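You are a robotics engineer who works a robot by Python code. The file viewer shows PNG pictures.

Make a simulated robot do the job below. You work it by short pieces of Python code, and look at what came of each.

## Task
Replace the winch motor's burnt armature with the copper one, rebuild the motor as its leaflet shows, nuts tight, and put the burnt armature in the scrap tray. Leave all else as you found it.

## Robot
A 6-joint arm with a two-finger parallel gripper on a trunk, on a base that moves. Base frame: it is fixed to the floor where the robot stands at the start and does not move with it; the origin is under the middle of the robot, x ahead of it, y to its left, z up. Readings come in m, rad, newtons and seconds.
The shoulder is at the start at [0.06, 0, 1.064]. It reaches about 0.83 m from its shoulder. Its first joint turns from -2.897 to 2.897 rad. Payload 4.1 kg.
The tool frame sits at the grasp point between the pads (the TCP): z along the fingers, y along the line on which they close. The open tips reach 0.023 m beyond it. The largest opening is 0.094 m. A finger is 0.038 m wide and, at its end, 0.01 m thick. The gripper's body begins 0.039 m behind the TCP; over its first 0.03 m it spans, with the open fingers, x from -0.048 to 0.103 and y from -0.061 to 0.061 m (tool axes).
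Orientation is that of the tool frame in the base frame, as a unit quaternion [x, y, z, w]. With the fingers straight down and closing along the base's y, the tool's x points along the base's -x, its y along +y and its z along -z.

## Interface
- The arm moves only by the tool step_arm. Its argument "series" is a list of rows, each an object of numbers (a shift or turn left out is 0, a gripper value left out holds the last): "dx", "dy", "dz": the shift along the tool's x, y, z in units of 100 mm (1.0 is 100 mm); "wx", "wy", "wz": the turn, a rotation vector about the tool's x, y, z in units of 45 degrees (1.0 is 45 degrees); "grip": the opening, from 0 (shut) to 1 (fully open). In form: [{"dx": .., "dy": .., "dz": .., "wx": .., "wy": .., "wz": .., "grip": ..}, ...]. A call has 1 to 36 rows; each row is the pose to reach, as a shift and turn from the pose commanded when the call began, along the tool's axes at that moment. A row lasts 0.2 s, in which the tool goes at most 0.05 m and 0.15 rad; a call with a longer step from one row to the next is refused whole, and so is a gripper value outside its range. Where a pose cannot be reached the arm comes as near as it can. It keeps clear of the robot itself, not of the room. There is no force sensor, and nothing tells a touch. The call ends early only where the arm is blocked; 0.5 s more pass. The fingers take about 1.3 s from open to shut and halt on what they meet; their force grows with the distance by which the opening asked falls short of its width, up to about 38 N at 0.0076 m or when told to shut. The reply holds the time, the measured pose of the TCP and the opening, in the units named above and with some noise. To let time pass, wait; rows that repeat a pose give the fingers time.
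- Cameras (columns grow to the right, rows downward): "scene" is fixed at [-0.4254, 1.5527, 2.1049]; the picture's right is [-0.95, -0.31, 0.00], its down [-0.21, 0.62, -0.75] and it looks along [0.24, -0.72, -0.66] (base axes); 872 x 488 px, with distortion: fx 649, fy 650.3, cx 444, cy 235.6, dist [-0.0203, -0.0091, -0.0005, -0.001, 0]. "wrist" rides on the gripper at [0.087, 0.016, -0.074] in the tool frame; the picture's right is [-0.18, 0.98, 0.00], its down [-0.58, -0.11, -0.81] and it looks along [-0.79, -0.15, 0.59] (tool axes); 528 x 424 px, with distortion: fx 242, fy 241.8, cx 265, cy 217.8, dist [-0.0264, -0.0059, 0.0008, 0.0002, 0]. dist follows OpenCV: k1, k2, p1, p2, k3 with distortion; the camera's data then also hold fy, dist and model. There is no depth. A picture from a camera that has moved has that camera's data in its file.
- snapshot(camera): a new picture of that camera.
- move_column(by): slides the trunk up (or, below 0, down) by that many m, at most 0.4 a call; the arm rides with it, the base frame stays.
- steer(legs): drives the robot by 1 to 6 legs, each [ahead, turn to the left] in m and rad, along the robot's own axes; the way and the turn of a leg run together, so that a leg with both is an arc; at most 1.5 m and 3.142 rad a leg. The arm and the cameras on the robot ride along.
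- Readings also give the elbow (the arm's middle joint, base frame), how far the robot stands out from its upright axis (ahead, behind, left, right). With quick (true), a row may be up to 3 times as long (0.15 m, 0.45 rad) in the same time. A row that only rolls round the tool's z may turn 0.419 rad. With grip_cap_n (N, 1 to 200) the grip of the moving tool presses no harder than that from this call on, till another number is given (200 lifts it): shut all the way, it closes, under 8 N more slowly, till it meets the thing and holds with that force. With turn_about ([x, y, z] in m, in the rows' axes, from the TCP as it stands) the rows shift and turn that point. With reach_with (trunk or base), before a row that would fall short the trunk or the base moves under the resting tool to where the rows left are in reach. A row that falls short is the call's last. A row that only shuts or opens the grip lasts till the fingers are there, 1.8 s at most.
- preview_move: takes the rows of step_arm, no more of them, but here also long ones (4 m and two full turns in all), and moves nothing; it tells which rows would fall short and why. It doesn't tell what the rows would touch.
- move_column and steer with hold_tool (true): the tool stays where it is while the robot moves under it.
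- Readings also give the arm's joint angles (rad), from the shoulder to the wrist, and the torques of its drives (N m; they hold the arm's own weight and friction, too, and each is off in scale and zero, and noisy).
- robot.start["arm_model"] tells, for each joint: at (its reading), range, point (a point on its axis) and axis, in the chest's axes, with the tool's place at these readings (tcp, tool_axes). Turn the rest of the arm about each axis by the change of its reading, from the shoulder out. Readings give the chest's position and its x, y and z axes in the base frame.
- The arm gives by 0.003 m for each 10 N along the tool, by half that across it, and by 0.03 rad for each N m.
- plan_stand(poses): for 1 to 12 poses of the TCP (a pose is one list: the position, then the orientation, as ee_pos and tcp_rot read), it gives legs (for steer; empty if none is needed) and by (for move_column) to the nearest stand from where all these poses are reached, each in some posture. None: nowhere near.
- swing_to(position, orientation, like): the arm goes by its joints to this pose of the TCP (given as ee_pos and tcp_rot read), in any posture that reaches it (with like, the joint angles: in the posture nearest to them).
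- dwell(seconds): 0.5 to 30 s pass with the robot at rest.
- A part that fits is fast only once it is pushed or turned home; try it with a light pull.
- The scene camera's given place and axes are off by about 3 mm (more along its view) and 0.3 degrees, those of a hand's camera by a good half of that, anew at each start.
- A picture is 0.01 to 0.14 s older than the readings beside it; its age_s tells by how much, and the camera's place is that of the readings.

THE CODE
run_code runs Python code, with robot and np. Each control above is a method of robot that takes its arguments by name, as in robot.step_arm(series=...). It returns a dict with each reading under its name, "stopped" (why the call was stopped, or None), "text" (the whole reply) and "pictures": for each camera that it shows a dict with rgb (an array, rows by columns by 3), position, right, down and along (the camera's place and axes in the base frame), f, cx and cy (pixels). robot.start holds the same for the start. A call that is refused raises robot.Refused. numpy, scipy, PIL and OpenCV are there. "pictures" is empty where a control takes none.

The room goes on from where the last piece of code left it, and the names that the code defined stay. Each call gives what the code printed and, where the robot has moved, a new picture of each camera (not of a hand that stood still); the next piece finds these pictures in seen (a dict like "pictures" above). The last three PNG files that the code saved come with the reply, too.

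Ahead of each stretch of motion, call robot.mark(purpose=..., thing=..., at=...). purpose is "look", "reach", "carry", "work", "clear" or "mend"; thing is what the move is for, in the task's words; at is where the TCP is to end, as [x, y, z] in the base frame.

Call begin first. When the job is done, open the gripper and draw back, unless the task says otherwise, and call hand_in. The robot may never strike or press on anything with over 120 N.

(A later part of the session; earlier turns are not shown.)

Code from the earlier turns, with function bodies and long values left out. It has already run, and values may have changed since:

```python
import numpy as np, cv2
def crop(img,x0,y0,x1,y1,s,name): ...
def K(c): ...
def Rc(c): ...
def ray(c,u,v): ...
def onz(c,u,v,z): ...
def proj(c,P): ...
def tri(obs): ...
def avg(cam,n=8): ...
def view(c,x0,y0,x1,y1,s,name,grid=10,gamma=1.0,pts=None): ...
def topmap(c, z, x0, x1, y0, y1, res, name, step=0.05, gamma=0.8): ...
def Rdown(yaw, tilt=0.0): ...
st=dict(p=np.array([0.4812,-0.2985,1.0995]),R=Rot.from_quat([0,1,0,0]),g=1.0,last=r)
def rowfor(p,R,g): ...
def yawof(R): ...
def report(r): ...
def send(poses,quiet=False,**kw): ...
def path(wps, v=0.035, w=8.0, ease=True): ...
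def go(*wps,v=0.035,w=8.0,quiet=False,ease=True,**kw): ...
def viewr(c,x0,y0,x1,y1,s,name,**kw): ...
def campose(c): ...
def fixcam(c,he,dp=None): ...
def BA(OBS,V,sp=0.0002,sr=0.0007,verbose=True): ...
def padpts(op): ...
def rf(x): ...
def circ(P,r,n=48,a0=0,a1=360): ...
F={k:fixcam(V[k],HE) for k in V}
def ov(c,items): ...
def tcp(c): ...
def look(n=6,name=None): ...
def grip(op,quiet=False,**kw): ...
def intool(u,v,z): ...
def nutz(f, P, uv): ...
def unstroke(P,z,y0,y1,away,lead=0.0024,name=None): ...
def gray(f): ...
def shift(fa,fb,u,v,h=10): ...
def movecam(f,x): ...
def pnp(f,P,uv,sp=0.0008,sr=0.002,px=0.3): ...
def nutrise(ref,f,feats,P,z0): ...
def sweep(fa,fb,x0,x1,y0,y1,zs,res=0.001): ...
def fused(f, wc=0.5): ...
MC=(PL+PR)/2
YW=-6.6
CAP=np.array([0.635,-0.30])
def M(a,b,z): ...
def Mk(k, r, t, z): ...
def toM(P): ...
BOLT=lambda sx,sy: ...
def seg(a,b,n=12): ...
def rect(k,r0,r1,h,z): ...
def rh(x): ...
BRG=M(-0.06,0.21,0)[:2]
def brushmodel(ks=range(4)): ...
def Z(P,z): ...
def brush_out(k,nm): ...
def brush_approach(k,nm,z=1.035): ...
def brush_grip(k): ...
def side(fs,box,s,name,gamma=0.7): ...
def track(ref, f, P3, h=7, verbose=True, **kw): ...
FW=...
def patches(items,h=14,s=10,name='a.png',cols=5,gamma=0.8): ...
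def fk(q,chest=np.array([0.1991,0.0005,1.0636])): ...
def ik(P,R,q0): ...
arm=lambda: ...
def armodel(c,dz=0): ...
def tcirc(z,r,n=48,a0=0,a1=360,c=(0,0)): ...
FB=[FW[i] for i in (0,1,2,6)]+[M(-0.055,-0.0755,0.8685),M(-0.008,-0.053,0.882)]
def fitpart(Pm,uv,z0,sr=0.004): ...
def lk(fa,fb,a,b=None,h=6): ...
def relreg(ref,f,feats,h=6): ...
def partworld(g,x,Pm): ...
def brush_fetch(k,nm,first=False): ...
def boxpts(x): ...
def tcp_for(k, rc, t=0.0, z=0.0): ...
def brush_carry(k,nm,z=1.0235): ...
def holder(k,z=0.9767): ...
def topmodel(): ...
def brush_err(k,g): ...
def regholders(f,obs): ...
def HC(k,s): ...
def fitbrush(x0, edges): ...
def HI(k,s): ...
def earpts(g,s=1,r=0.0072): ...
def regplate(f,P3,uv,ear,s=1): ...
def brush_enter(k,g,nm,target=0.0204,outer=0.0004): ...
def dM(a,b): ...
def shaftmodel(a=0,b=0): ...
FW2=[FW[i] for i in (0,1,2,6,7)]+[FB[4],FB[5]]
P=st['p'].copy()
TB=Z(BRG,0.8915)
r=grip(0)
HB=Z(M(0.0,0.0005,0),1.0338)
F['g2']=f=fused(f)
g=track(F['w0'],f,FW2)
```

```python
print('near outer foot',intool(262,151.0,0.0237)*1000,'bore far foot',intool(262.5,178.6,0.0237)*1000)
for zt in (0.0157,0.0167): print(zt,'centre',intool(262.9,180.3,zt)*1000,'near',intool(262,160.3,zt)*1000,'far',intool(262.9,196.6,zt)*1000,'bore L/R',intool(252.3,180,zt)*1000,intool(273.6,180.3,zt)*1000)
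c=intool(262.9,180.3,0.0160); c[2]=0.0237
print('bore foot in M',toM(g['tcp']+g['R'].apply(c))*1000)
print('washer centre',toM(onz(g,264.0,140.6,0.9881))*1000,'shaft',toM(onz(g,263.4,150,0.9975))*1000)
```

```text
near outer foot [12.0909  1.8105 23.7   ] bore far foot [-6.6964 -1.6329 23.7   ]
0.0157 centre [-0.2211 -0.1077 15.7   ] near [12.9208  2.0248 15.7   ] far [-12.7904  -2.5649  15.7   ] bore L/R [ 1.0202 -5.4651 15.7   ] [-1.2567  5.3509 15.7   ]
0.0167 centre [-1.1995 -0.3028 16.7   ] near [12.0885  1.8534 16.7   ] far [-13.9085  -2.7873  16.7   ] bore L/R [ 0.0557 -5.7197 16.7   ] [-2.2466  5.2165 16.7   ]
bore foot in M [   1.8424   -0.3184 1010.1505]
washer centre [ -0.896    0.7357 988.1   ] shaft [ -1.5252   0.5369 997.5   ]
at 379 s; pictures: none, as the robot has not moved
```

```python
print([ (z,(intool(262.5,199,z)*1000).round(1)) for z in (0.0015,0.002,0.0025)])
P=st['p']+dM(-1.5,0.5)
go((Z(P,1.0335),),(Z(P,1.027),),v=0.002)
f=look(12,name='g3'); F['g3']=f=fused(f)
g=track(F['w0'],f,FW2)
side([F['g2'],f],(230,130,300,205),10,'a.png',gamma=1.2)
```

```text
[(0.0015, array([1.4, 0.1, 1.5])), (0.002, array([ 0.8, -0. ,  2. ])), (0.0025, array([ 0.3, -0.2,  2.5]))]
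t 380.6 pos [ 0.6217 -0.0826  1.0286] err mm [ 0.4 -1.1  1.6] rot err deg [-0.01 -0.11  0.18] yaw -6.4 open 0.0247 
   q [0.223, 0.126, 0.0, 2.059, 0.0, 0.956, -0.108] tq [0.37, -9.43, -0.37, -6.68, 0.11, -0.03, -0.17]
   true tcp [ 0.6214 -0.0816  1.0288] err mm [ 0.15 -0.13  1.77] rot [-0.02  0.02  0.06]
   reg tcp(M) mm [  -0.46    0.66 1028.04] cmd [  -1.5    1.  1027. ] rot [-0.01  0.1  -0.1 ] res [0.1 0.1 0.2 0.2 0.  0.6 0.3]
at 381 s; pictures: scene, wrist, a.png
```

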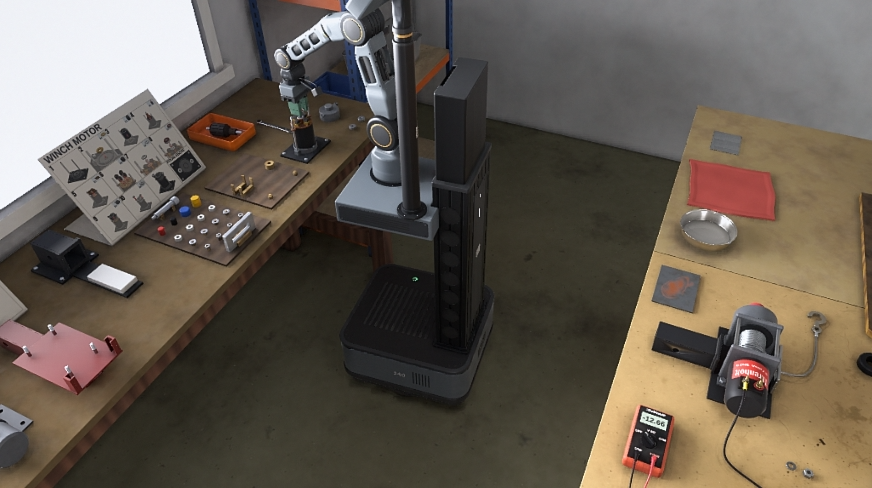

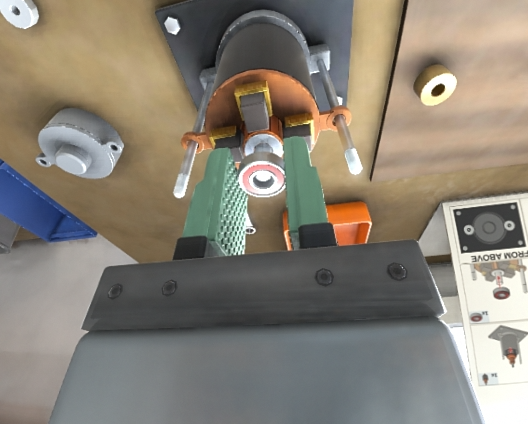

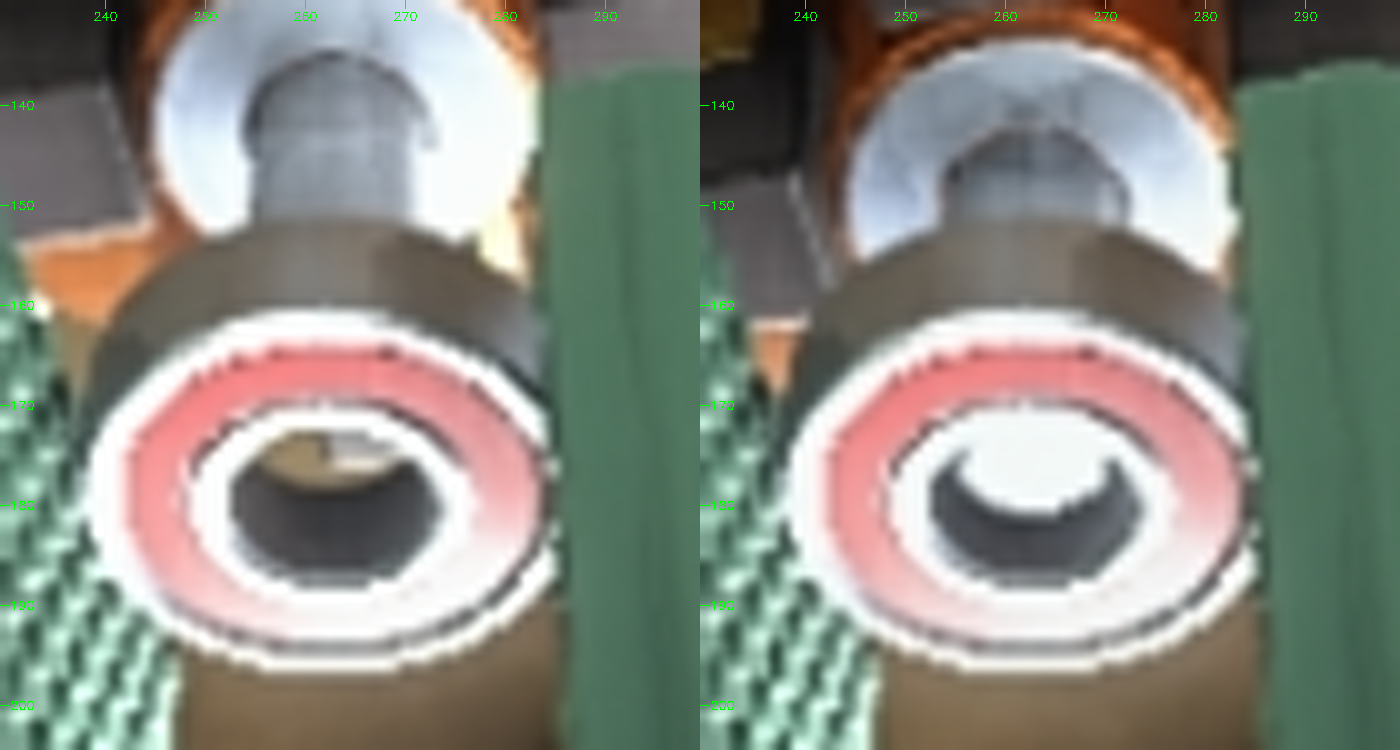

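```python
robot.mark(purpose='work',thing='bearing',at=list(Z(P,1.0118)))
go((Z(P,1.0065),),v=0.004)
f=look(12,name='g4')
g=track(F['w0'],f,FW2)
side([F['b2'],f],(230,135,300,215),10,'a.png',gamma=1.2)
```

```text
t 382.2 pos [ 0.6216 -0.0816  1.0102] err mm [ 0.3 -0.1  3.7] rot err deg [-0.14 -0.45  0.18] yaw -6.4 open 0.0247 
   q [0.222, 0.154, 0.0, 2.084, -0.002, 0.897, -0.106] tq [-0.15, -5.47, -0.6, -2.97, 0.06, 0.18, -0.11]
   true tcp [ 0.6217 -0.0824  1.0103] err mm [ 0.43 -0.93  3.82] rot [-0.33 -0.51  0.06]
   reg tcp(M) mm [  -0.22    0.76 1010.79] cmd [  -1.5    1.  1006.5] rot [-0.23 -0.35 -0.07] res [0.2 0.5 0.2 0.1 0.4 0.1 0.1]
at 382 s; pictures: scene, wrist, a.png
```

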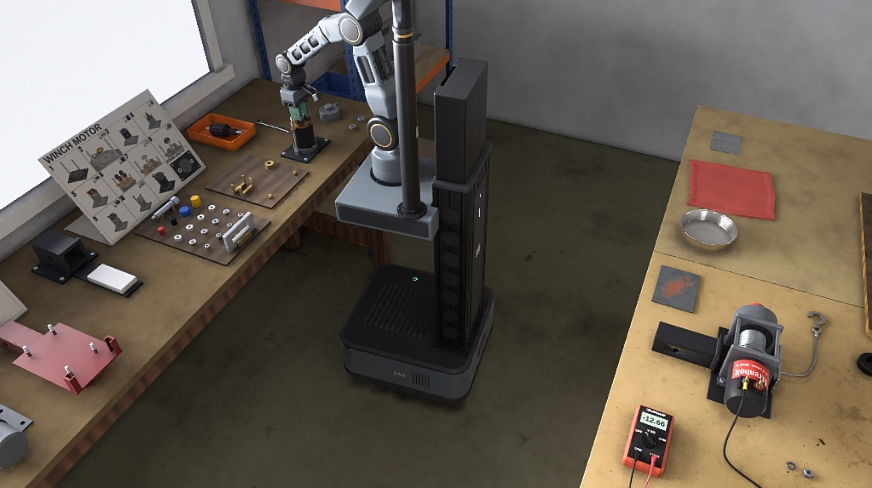

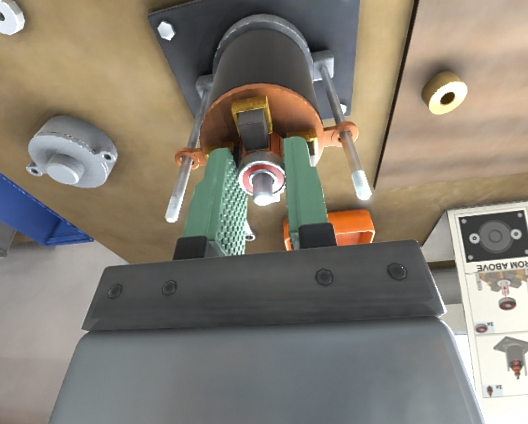

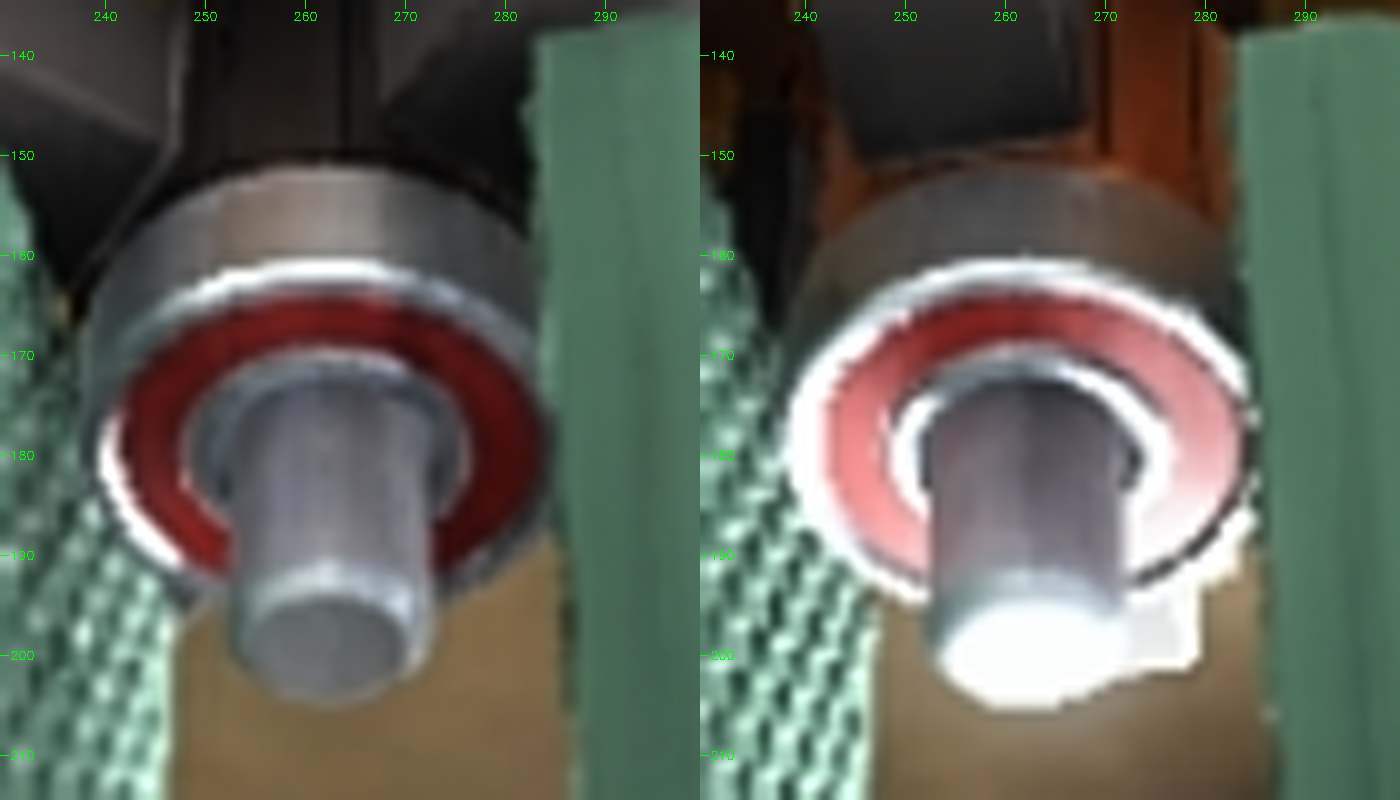

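```python
go((Z(P+dM(0.3,-0.1),1.0128),),v=0.003)
f=look(12,name='g5')
g=track(F['w0'],f,FW2)
side([F['g4'],f,F['b3']],(230,135,300,215),8,'a.png',gamma=1.2)
```

```text
t 383.3 pos [ 0.6212 -0.0838  1.0135] err mm [-0.3 -2.2  0.7] rot err deg [0.   0.   0.18] yaw -6.4 open 0.0247 
   q [0.223, 0.152, 0.0, 2.079, 0.0, 0.913, -0.11] tq [0.3, -10.16, -0.37, -6.51, 0.03, 0.01, -0.18]
   true tcp [ 0.6213 -0.0821  1.0128] err mm [-0.23 -0.5   0.03] rot [-0.1   0.01  0.07]
   reg tcp(M) mm [  -0.51    0.35 1012.74] cmd [  -1.2    0.9 1012.8] rot [-0.07  0.03 -0.01] res [0.1 0.4 0.1 0.3 0.4 0.2 0.1]
at 383 s; pictures: scene, wrist, a.png
```

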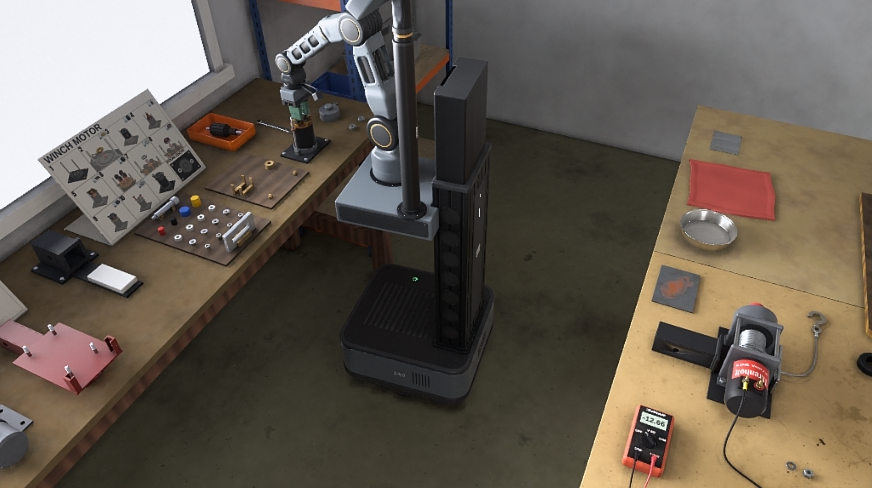

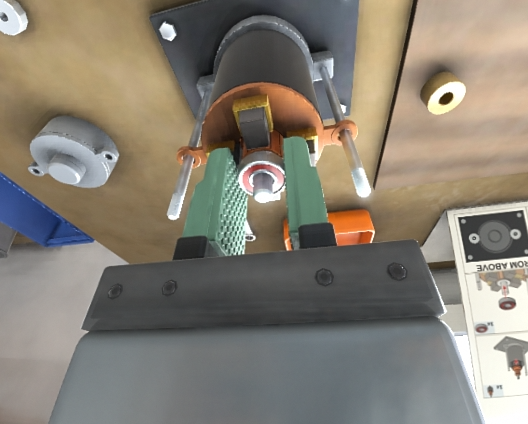

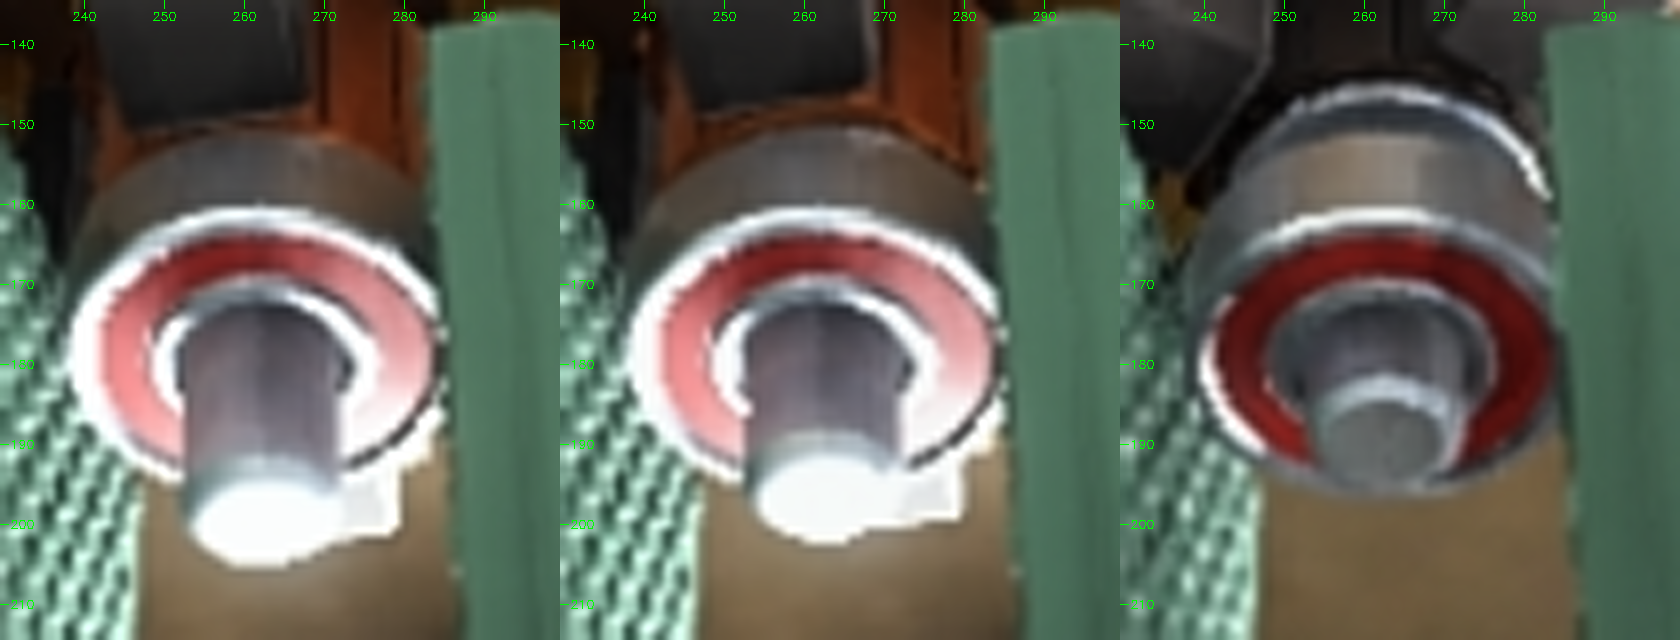

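```python
P=st['p'].copy()
go((Z(P,1.0098),),v=0.003,quiet=True)
robot.mark(purpose='clear',thing='bearing',at=list(Z(P,1.045)))
grip(0.034,quiet=True)
f=look(12,name='g6')
g=track(F['w0'],f,FW2)
side([F['b1'],f],(225,135,305,215),9,'a.png',gamma=1.2)
side([F['c1'],F['c2']],(160,90,380,230),3.8,'b.png',gamma=0.9)
side([F['c3'],F['c5']],(160,90,380,230),3.8,'c.png',gamma=0.9)
print([(k,F[k]['tcp'],round(yawof(F[k]['R']),1)) for k in ['c0','c1','c2','c3','c4','c5']],CAP)
```

```text
true tcp [ 0.6219 -0.0816  1.0111] err mm [ 0.32 -0.04  1.28] rot [-0.09 -0.16  0.09]
   reg tcp(M) mm [  -0.03    0.49 1010.71] cmd [  -1.2    0.9 1009.8] rot [-0.11  0.06 -0.05] res [0.2 0.5 0.6 0.3 0.3 0.2 0.2]
[('c0', array([ 0.623 , -0.0823,  1.0551]), np.float64(-6.2)), ('c1', array([ 0.6219, -0.0832,  1.0274]), np.float64(-6.3)), ('c2', array([ 0.6233, -0.0828,  1.037 ]), np.float64(-6.3)), ('c3', array([ 0.6226, -0.0828,  1.0955]), np.float64(-6.3)), ('c4', array([ 0.6349, -0.3005,  0.9198]), np.float64(-6.4)), ('c5', array([ 0.6352, -0.3006,  0.9198]), np.float64(-6.4))] [ 0.635 -0.3  ]
at 385 s; pictures: scene, wrist, a.png, b.png, c.png
```

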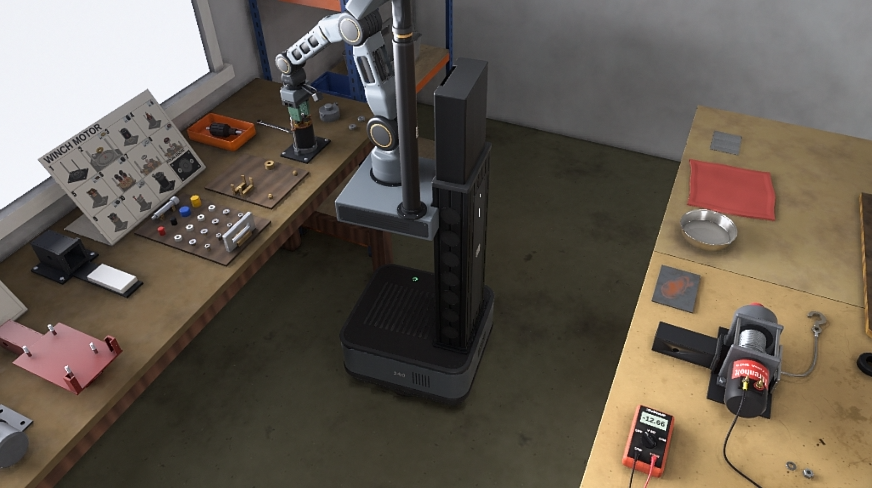

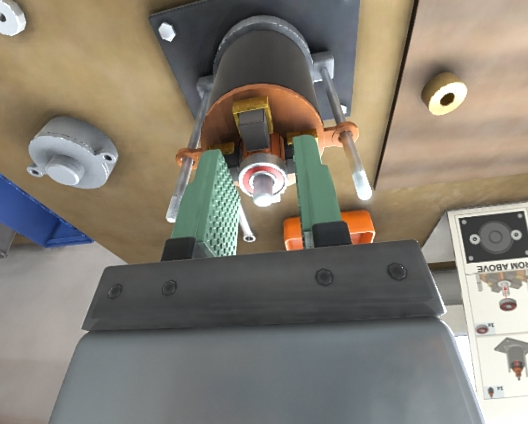

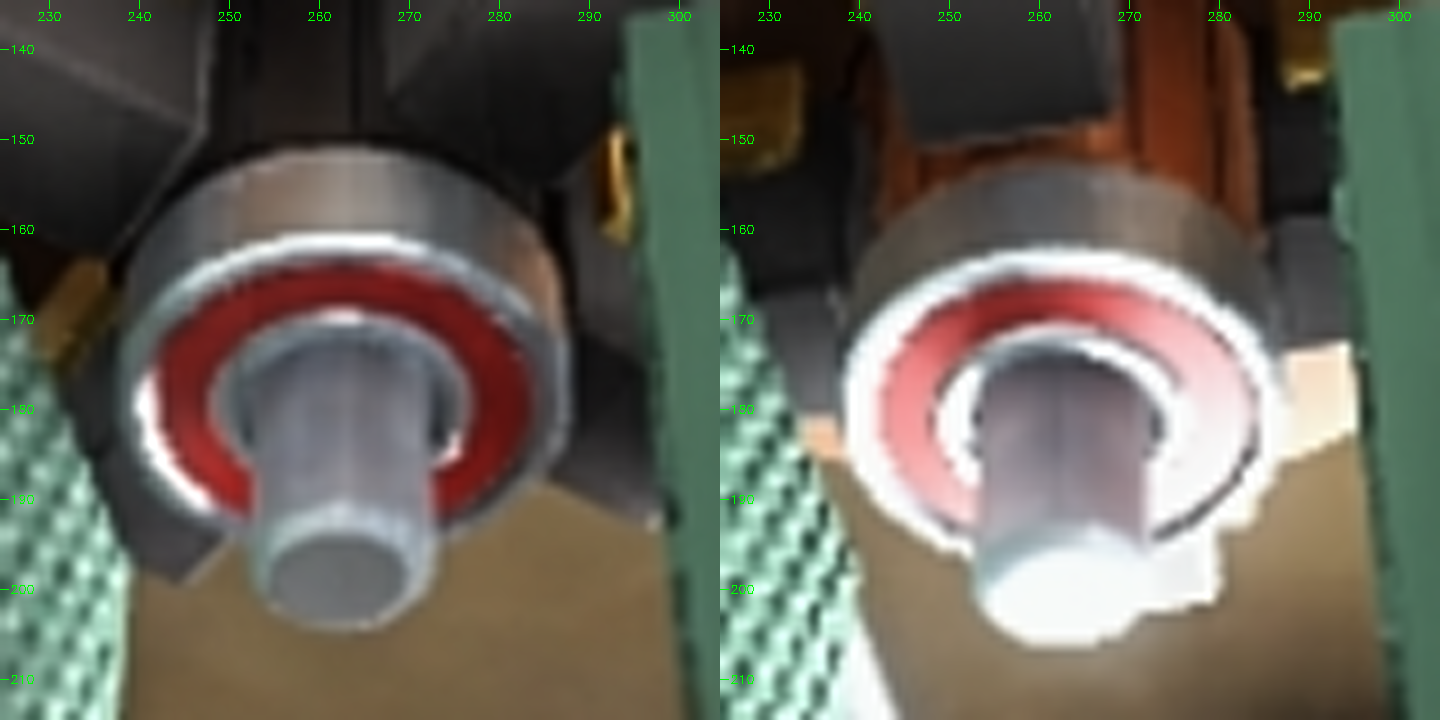

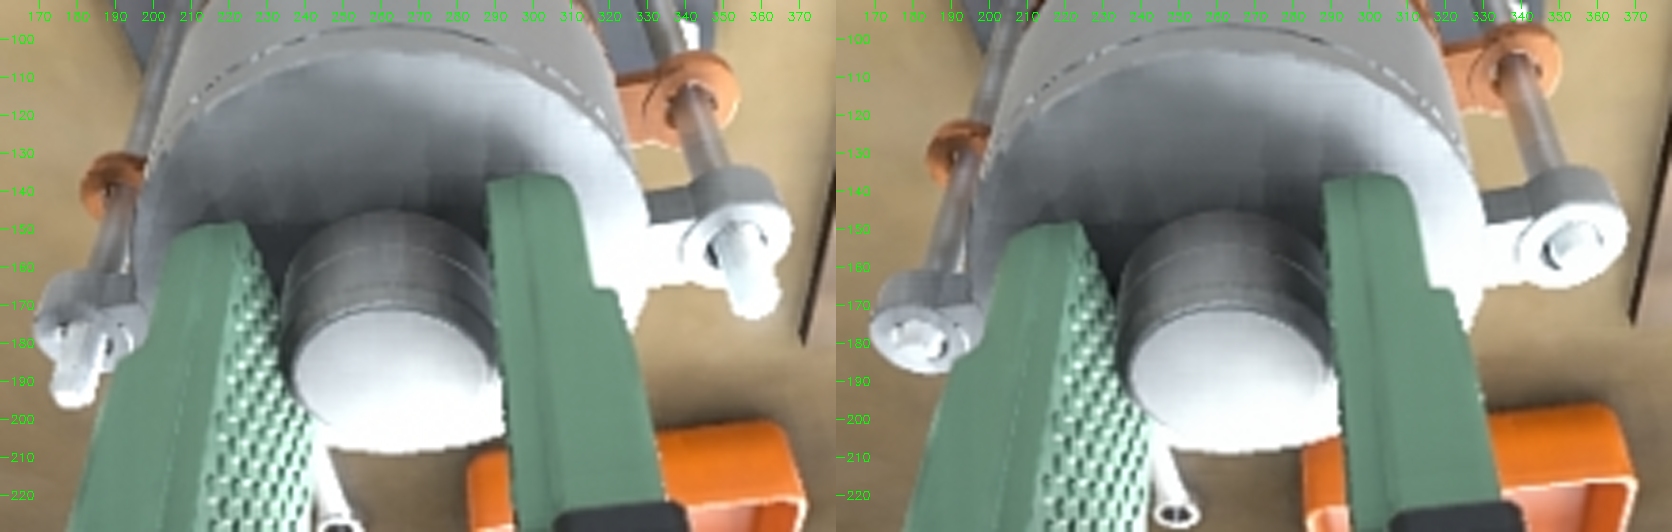

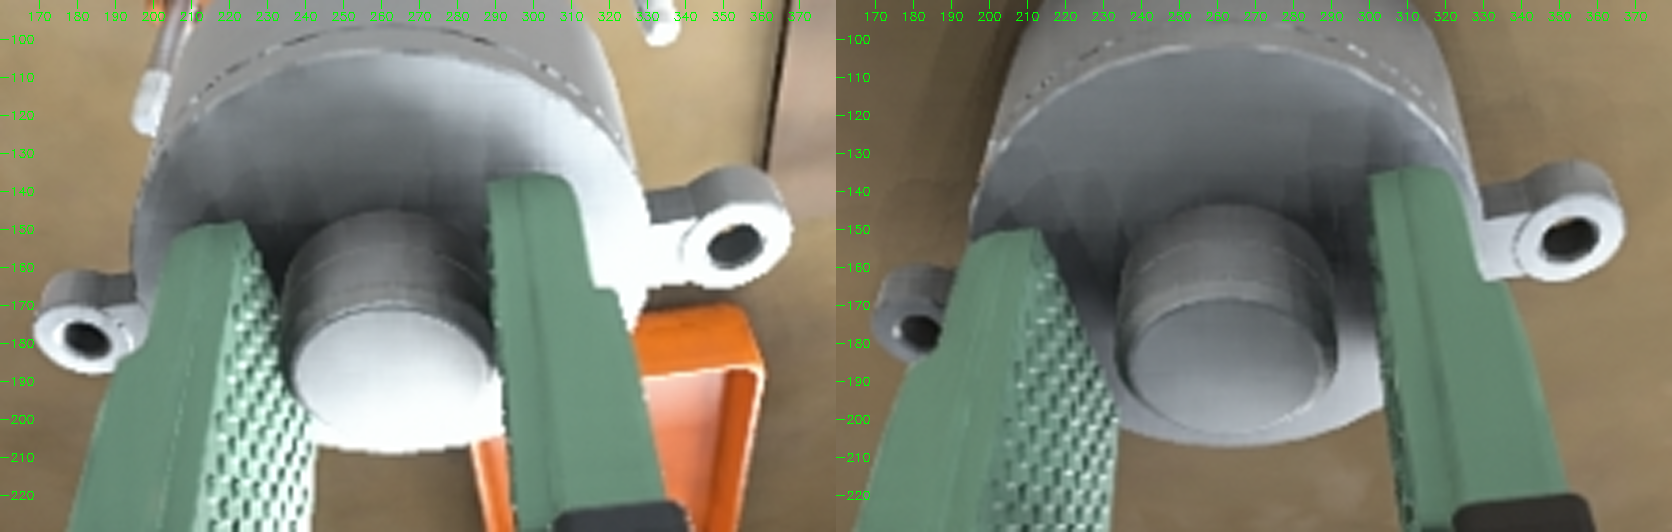

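```python
P=st['p'].copy(); TC=Z(CAP,0.9192)
robot.mark(purpose='reach',thing='end cap',at=list(TC))
go((Z(P,1.042),),(Z(0.65*P+0.35*TC,1.06),YW,0,0.041),(Z(TC,0.995),),(Z(TC,0.945),),quiet=True)
go((TC,),v=0.008)
f=look(12,name='h0')
side([F['c1'],f],(160,90,380,230),3.8,'a.png',gamma=0.9)
```

```text
t 388.4 pos [ 0.635  -0.3     0.9202] err mm [0. 0. 1.] rot err deg [0.   0.   0.18] yaw -6.4 open 0.0407 
   q [0.675, 0.613, 0.0, 1.707, 0.002, 0.822, -0.562] tq [0.37, -15.42, -0.36, -5.98, 0.05, -0.09, -0.16]
   true tcp [ 0.6341 -0.2992  0.9194] err mm [-0.86  0.82  0.25] rot [-0.12 -0.06  0.09]
at 388 s; pictures: scene, wrist, a.png
```

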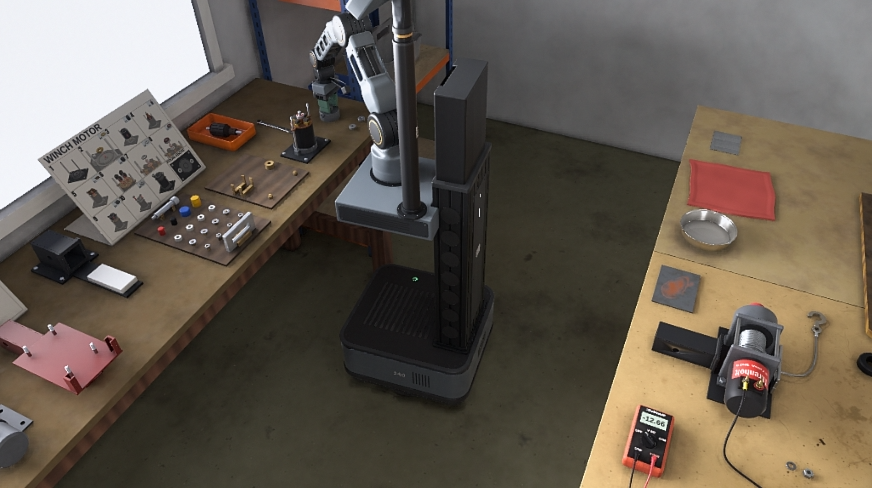

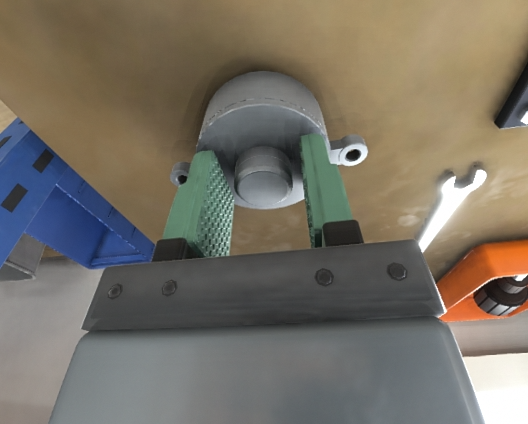

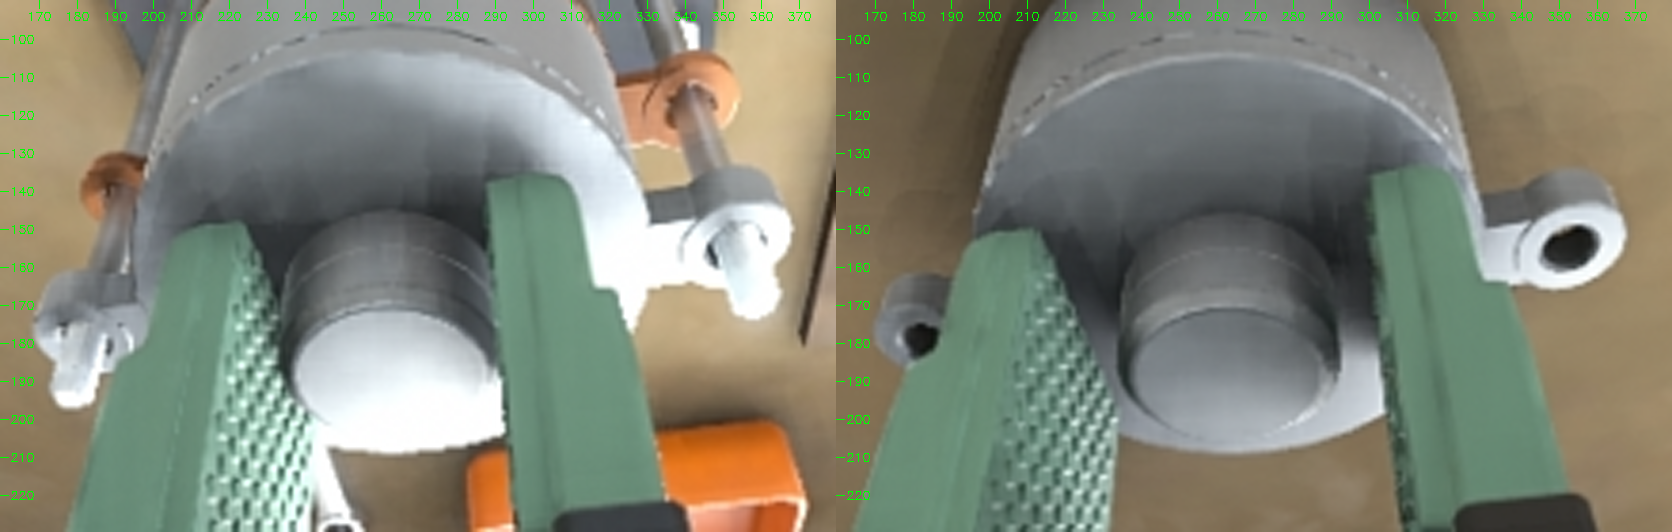

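```python
r=grip(0)
f=look(8,name='h1')
assert 0.027<r['opening']<0.031
HCp=Z(MC,1.0485)
robot.mark(purpose='carry',thing='end cap',at=list(Z(MC,1.0275)))
go((Z(TC,0.96),),(Z(TC,1.05),),(Z(0.5*TC+0.5*HCp,1.102),),(Z(HCp,1.098),),(Z(HCp,1.08),),quiet=True)
go((HCp,),v=0.008)
f=look(12,name='h2'); F['h2']=f=fused(f)
side([F['c2'],f],(160,70,380,230),3.8,'a.png',gamma=1.0)
side([F['c3'],f],(320,105,380,175),12,'b.png',gamma=1.3)
side([F['c3'],f],(160,130,220,200),12,'c.png',gamma=1.3)
```

```text
t 389.4 pos [ 0.635  -0.2999  0.9202] err mm [0.  0.1 1. ] rot err deg [0.   0.   0.18] yaw -6.4 open 0.0297 
   q [0.675, 0.613, 0.0, 1.707, 0.0, 0.822, -0.562] tq [0.4, -15.87, -0.35, -5.98, 0.02, -0.05, -0.18]
   true tcp [ 0.6341 -0.2991  0.9194] err mm [-0.86  0.85  0.17] rot [-0.18 -0.06  0.09]
t 393.7 pos [ 0.6228 -0.0826  1.0487] err mm [0.2 0.  0.2] rot err deg [0.   0.   0.18] yaw -6.4 open 0.0296 
   q [0.223, 0.098, 0.0, 2.023, 0.0, 1.019, -0.112] tq [0.52, -9.69, -0.49, -6.94, 0.03, -0.12, -0.15]
   true tcp [ 0.6232 -0.0821  1.0501] err mm [0.53 0.52 1.59] rot [-0.14 -0.16  0.09]
at 394 s; pictures: scene, wrist, a.png, b.png, c.png
```

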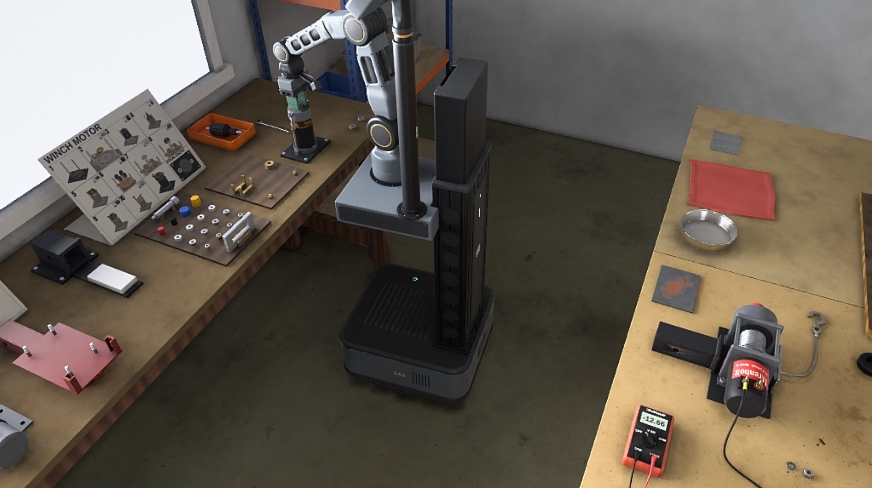

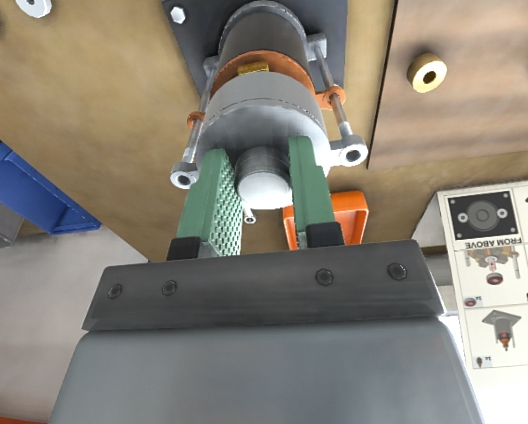

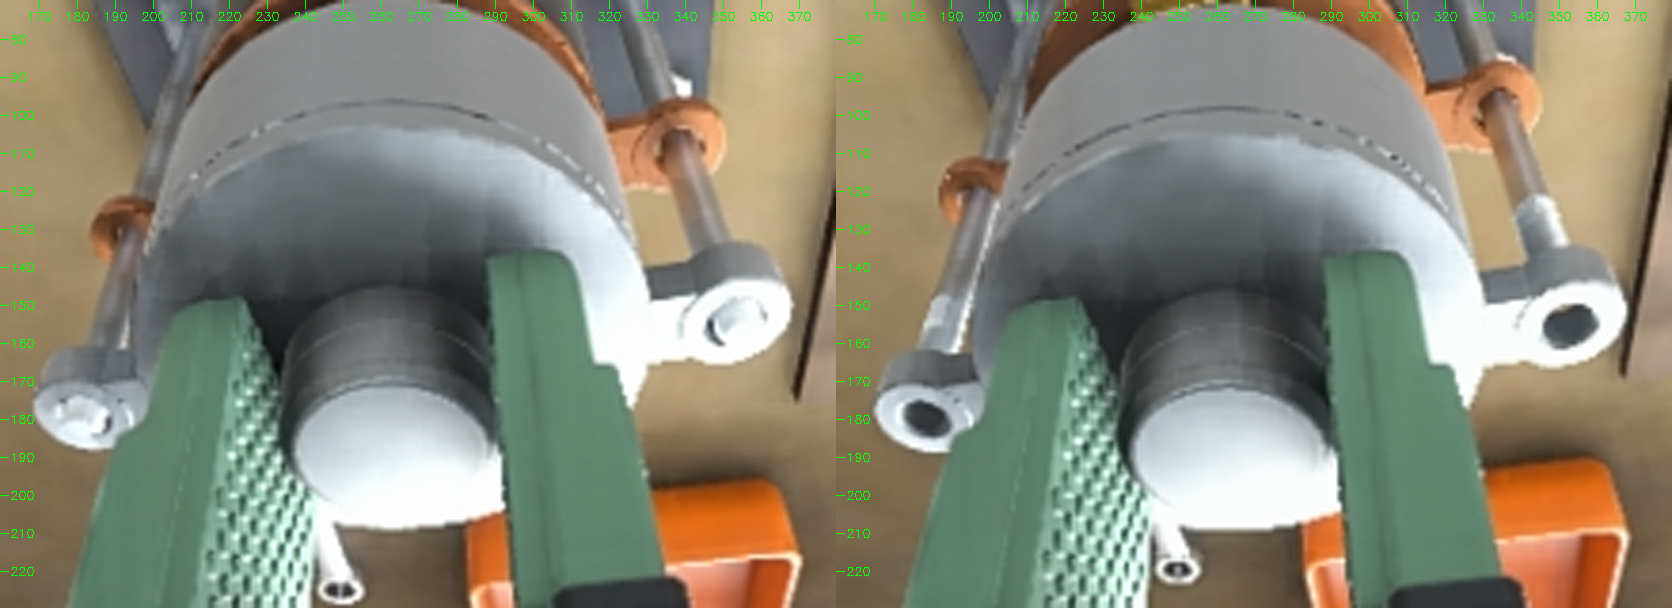

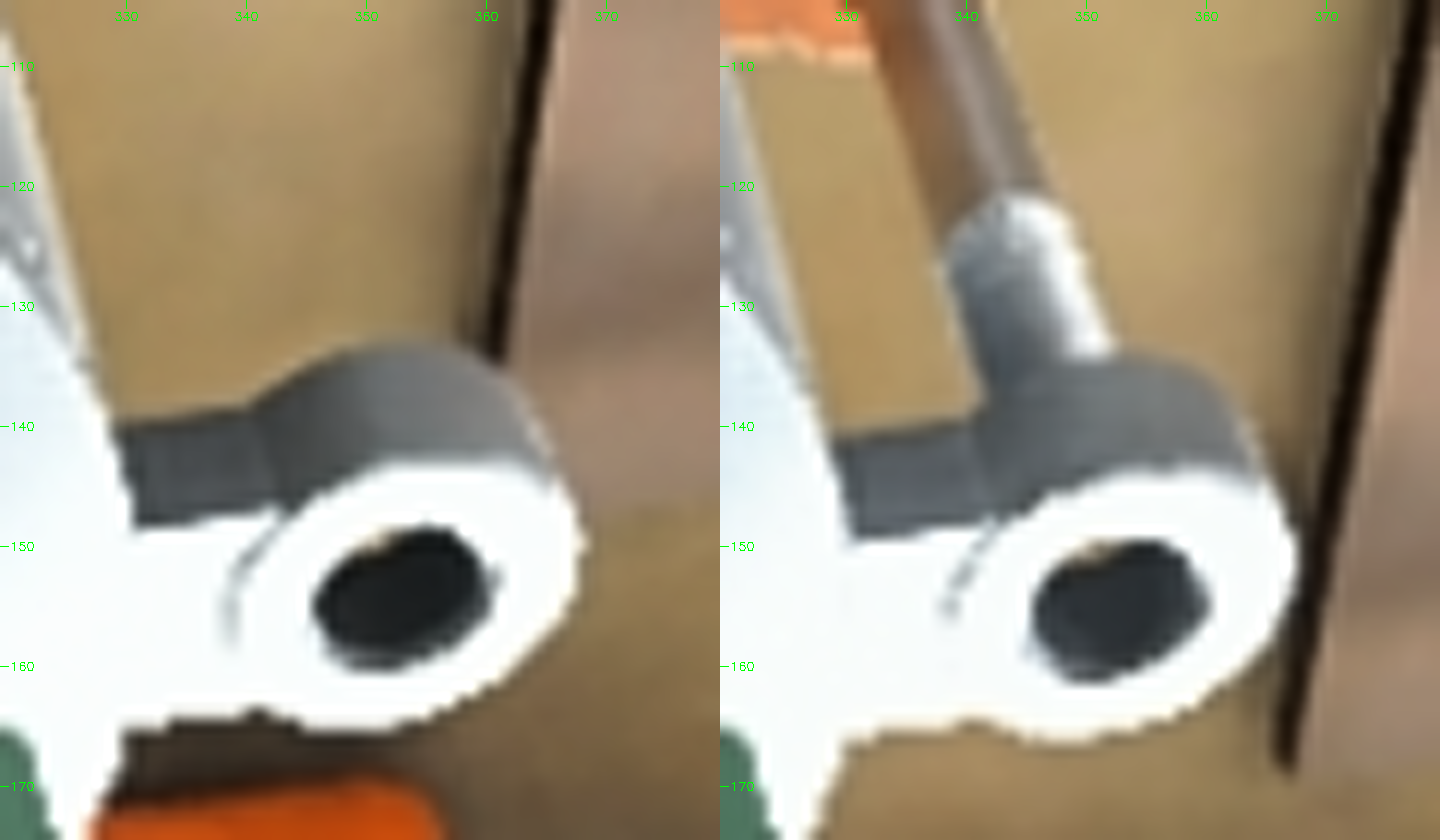

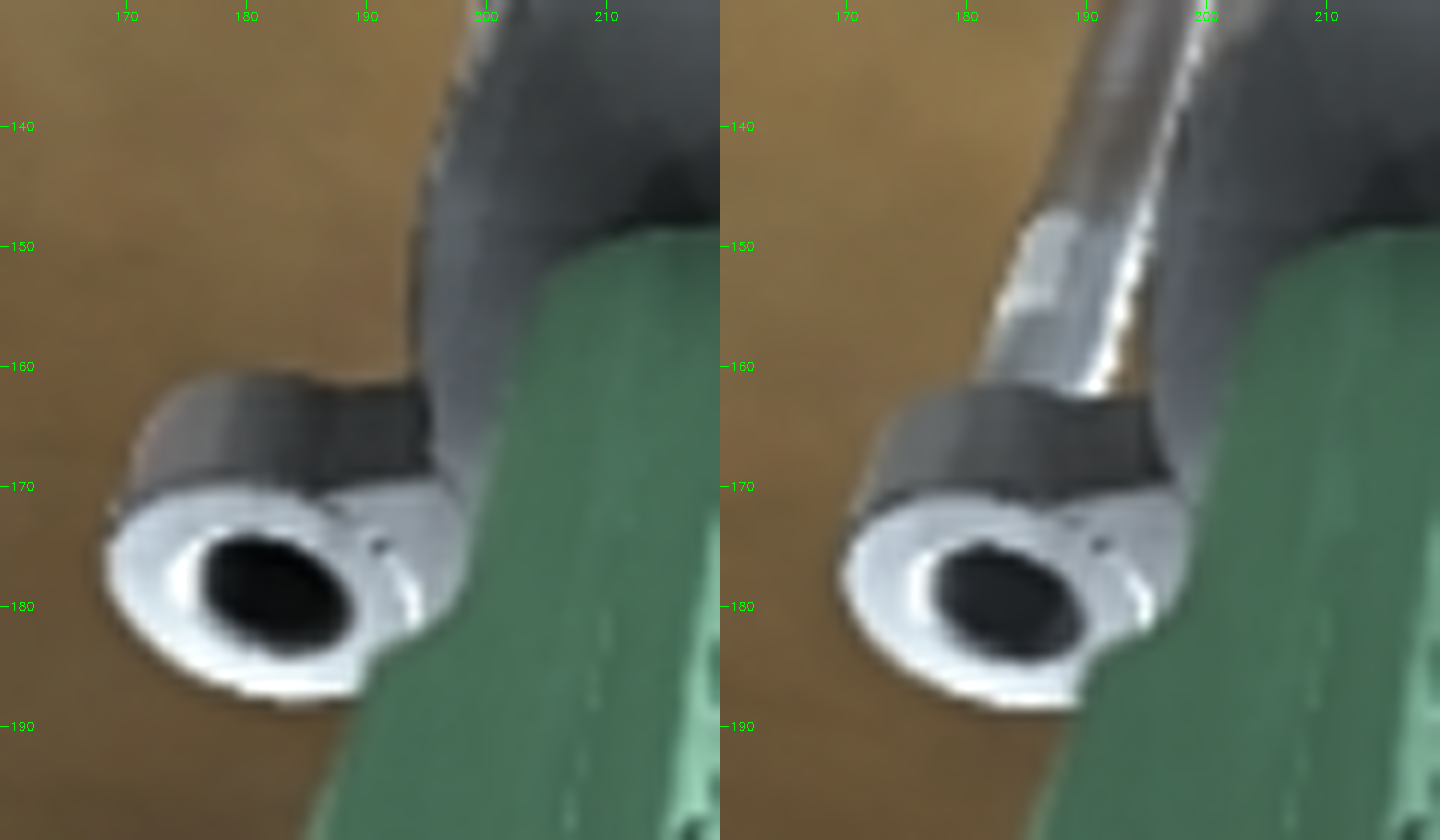

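```python
from scipy.optimize import brentq
def holec(f,u,v,R=9):
    G=gray(f).astype(float); y,x=np.mgrid[int(v)-R:int(v)+R+1,int(u)-R:int(u)+R+1]; p=G[y,x]
    m=(((x-u)/8.3)**2+((y-v)/6.6)**2<1); lo,hi=np.percentile(p[m],10),np.percentile(p[m],92)
    w=np.clip((hi-p)/(hi-lo),0,1)*m; w=np.clip((w-0.35)/0.3,0,1)
    return np.array([(w*x).sum(),(w*y).sum()])/w.sum()
def ears(f,a,b):
    a=holec(f,*a); b=holec(f,*b)
    z=brentq(lambda z:np.linalg.norm(intool(*a,z)-intool(*b,z))-0.094,0,0.05)
    print(a.round(2),b.round(2),'z',round(z*1000,2),(intool(*a,z)*1000).round(2),(intool(*b,z)*1000).round(2)); return a,b,z
e3=ears(F['c3'],(353,154.2),(182.5,179)); en=ears(f,(352.7,155.3),(183.5,179.7))
FC=[FB[0],FB[3],FB[4],FB[5],FW[7],FW[8]]
gc=track(F['w0'],F['c2'],FC); gc1=track(F['w0'],F['c1'],FC); g=track(F['w0'],f,FC)
for nm,gg,e,zt in (('c1',gc1,e3,0.0245),('c2',gc,e3,0.0245),('now',g,en,0.0245),('now',g,en,0.0245+en[2]-e3[2])):
    print(nm,[(toM(gg['tcp']+gg['R'].apply(intool(*q,zt)+[0,0,0.007]))*1000).round(2) for q in e[:2]])
studs=np.concatenate([circ(M(0,s*.047,z),0.003,16) for s in (1,-1) for z in (0.999,1.0118)])
view(g,170,60,370,190,7,'a.png',gamma=1.2,pts=proj(g,studs))
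```

```text
[353.09 154.41] [182.52 179.03] z 25.07 [ 0.36 47.17 25.07] [  0.29 -46.83  25.07]
[352.56 155.28] [183.57 179.86] z 25.61 [-0.65 47.12 25.61] [ -0.93 -46.88  25.61]
   reg tcp(M) mm [   0.79   -0.18 1035.75] cmd [   0.     0.  1048.5] rot [-0.15 -0.29  0.11] res [0.3 0.4 0.1 0.1 0.3 0.3]
   reg tcp(M) mm [   0.3    -0.44 1027.04] cmd [   0.     0.  1048.5] rot [-0.1  -0.33  0.06] res [0.2 0.3 0.2 0.2 0.1 0.3]
   reg tcp(M) mm [   0.77   -0.11 1049.54] cmd [   0.     0.  1048.5] rot [-0.   -0.12 -0.11] res [0.1 0.1 0.5 0.6 0.1 2.2]
c1 [array([ -0.43,  46.53, 995.48]), array([ -0.25, -46.93, 995.58])]
c2 [array([   0.01,   46.76, 1004.15]), array([   0.26,  -46.7 , 1004.34])]
now [array([   0.58,   46.69, 1018.04]), array([   0.69,  -46.26, 1018.03])]
now [array([   1.07,   46.85, 1017.5 ]), array([   1.17,  -46.61, 1017.48])]
at 394 s; pictures: a.png
```

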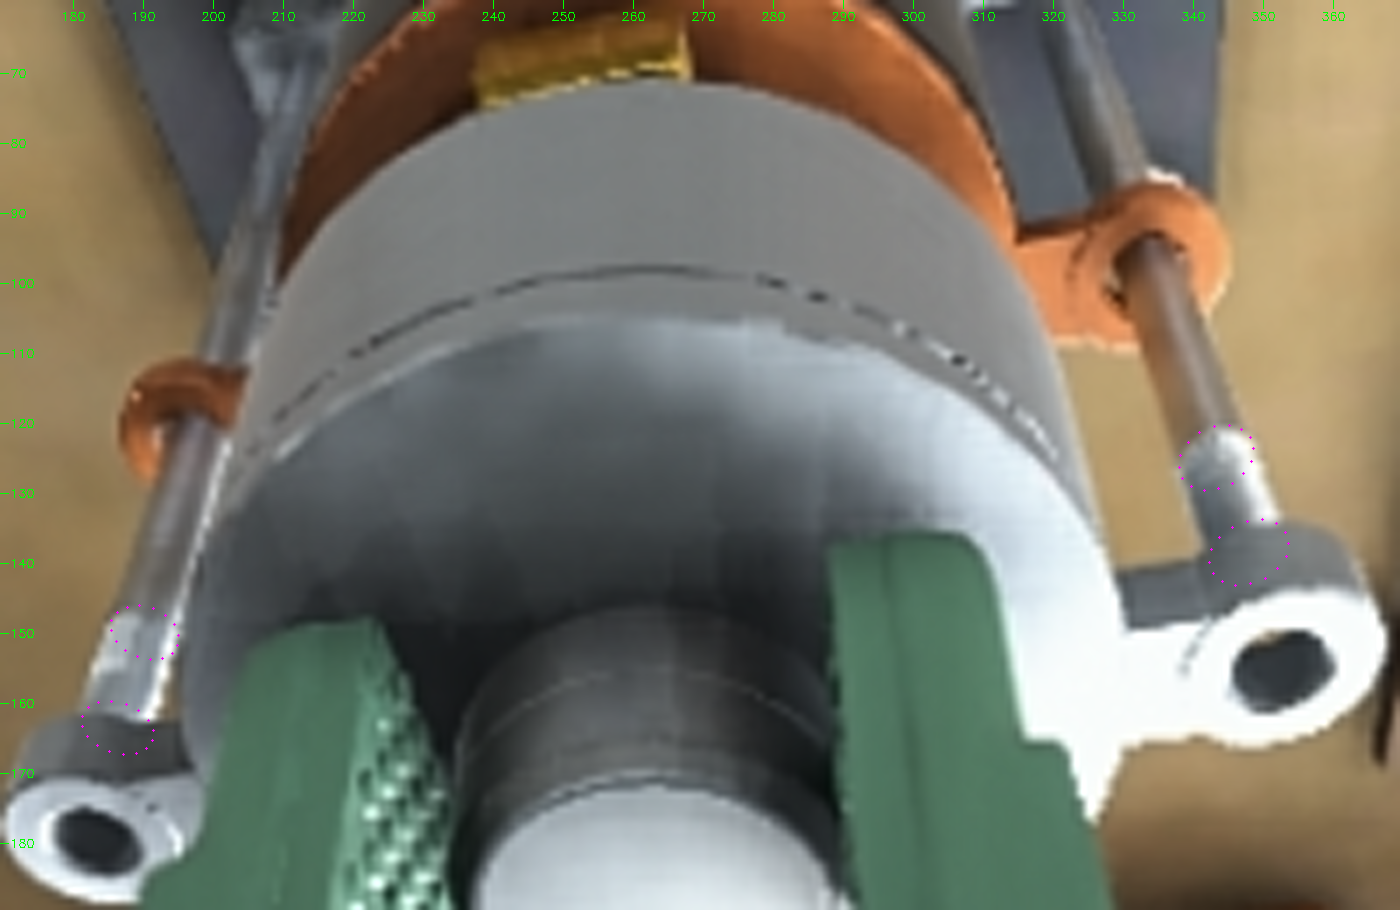

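```python
P=st['p']+dM(-1.0,0.0)
go((Z(P,1.0465),),(Z(P,1.0395),),v=0.003)
f=look(12,name='h3'); F['h3']=f=fused(f)
g=track(F['w0'],f,FC)
side([F['c2'],f],(160,70,380,230),3.8,'a.png',gamma=1.0)
```

```text
t 395.0 pos [ 0.6213 -0.0831  1.0396] err mm [-0.3 -0.6  0.1] rot err deg [0.   0.   0.18] yaw -6.4 open 0.0296 
   q [0.225, 0.108, 0.0, 2.04, 0.0, 0.993, -0.112] tq [0.47, -9.7, -0.61, -6.82, 0.03, -0.07, -0.18]
   true tcp [ 0.6226 -0.0822  1.041 ] err mm [0.92 0.3  1.54] rot [-0.05 -0.14  0.15]
   reg tcp(M) mm [  -0.08   -0.49 1040.51] cmd [  -1.    -0.  1039.5] rot [ 0.01 -0.1  -0.1 ] res [0.4 0.1 0.3 0.4 0.1 0.4]
at 395 s; pictures: scene, wrist, a.png
```

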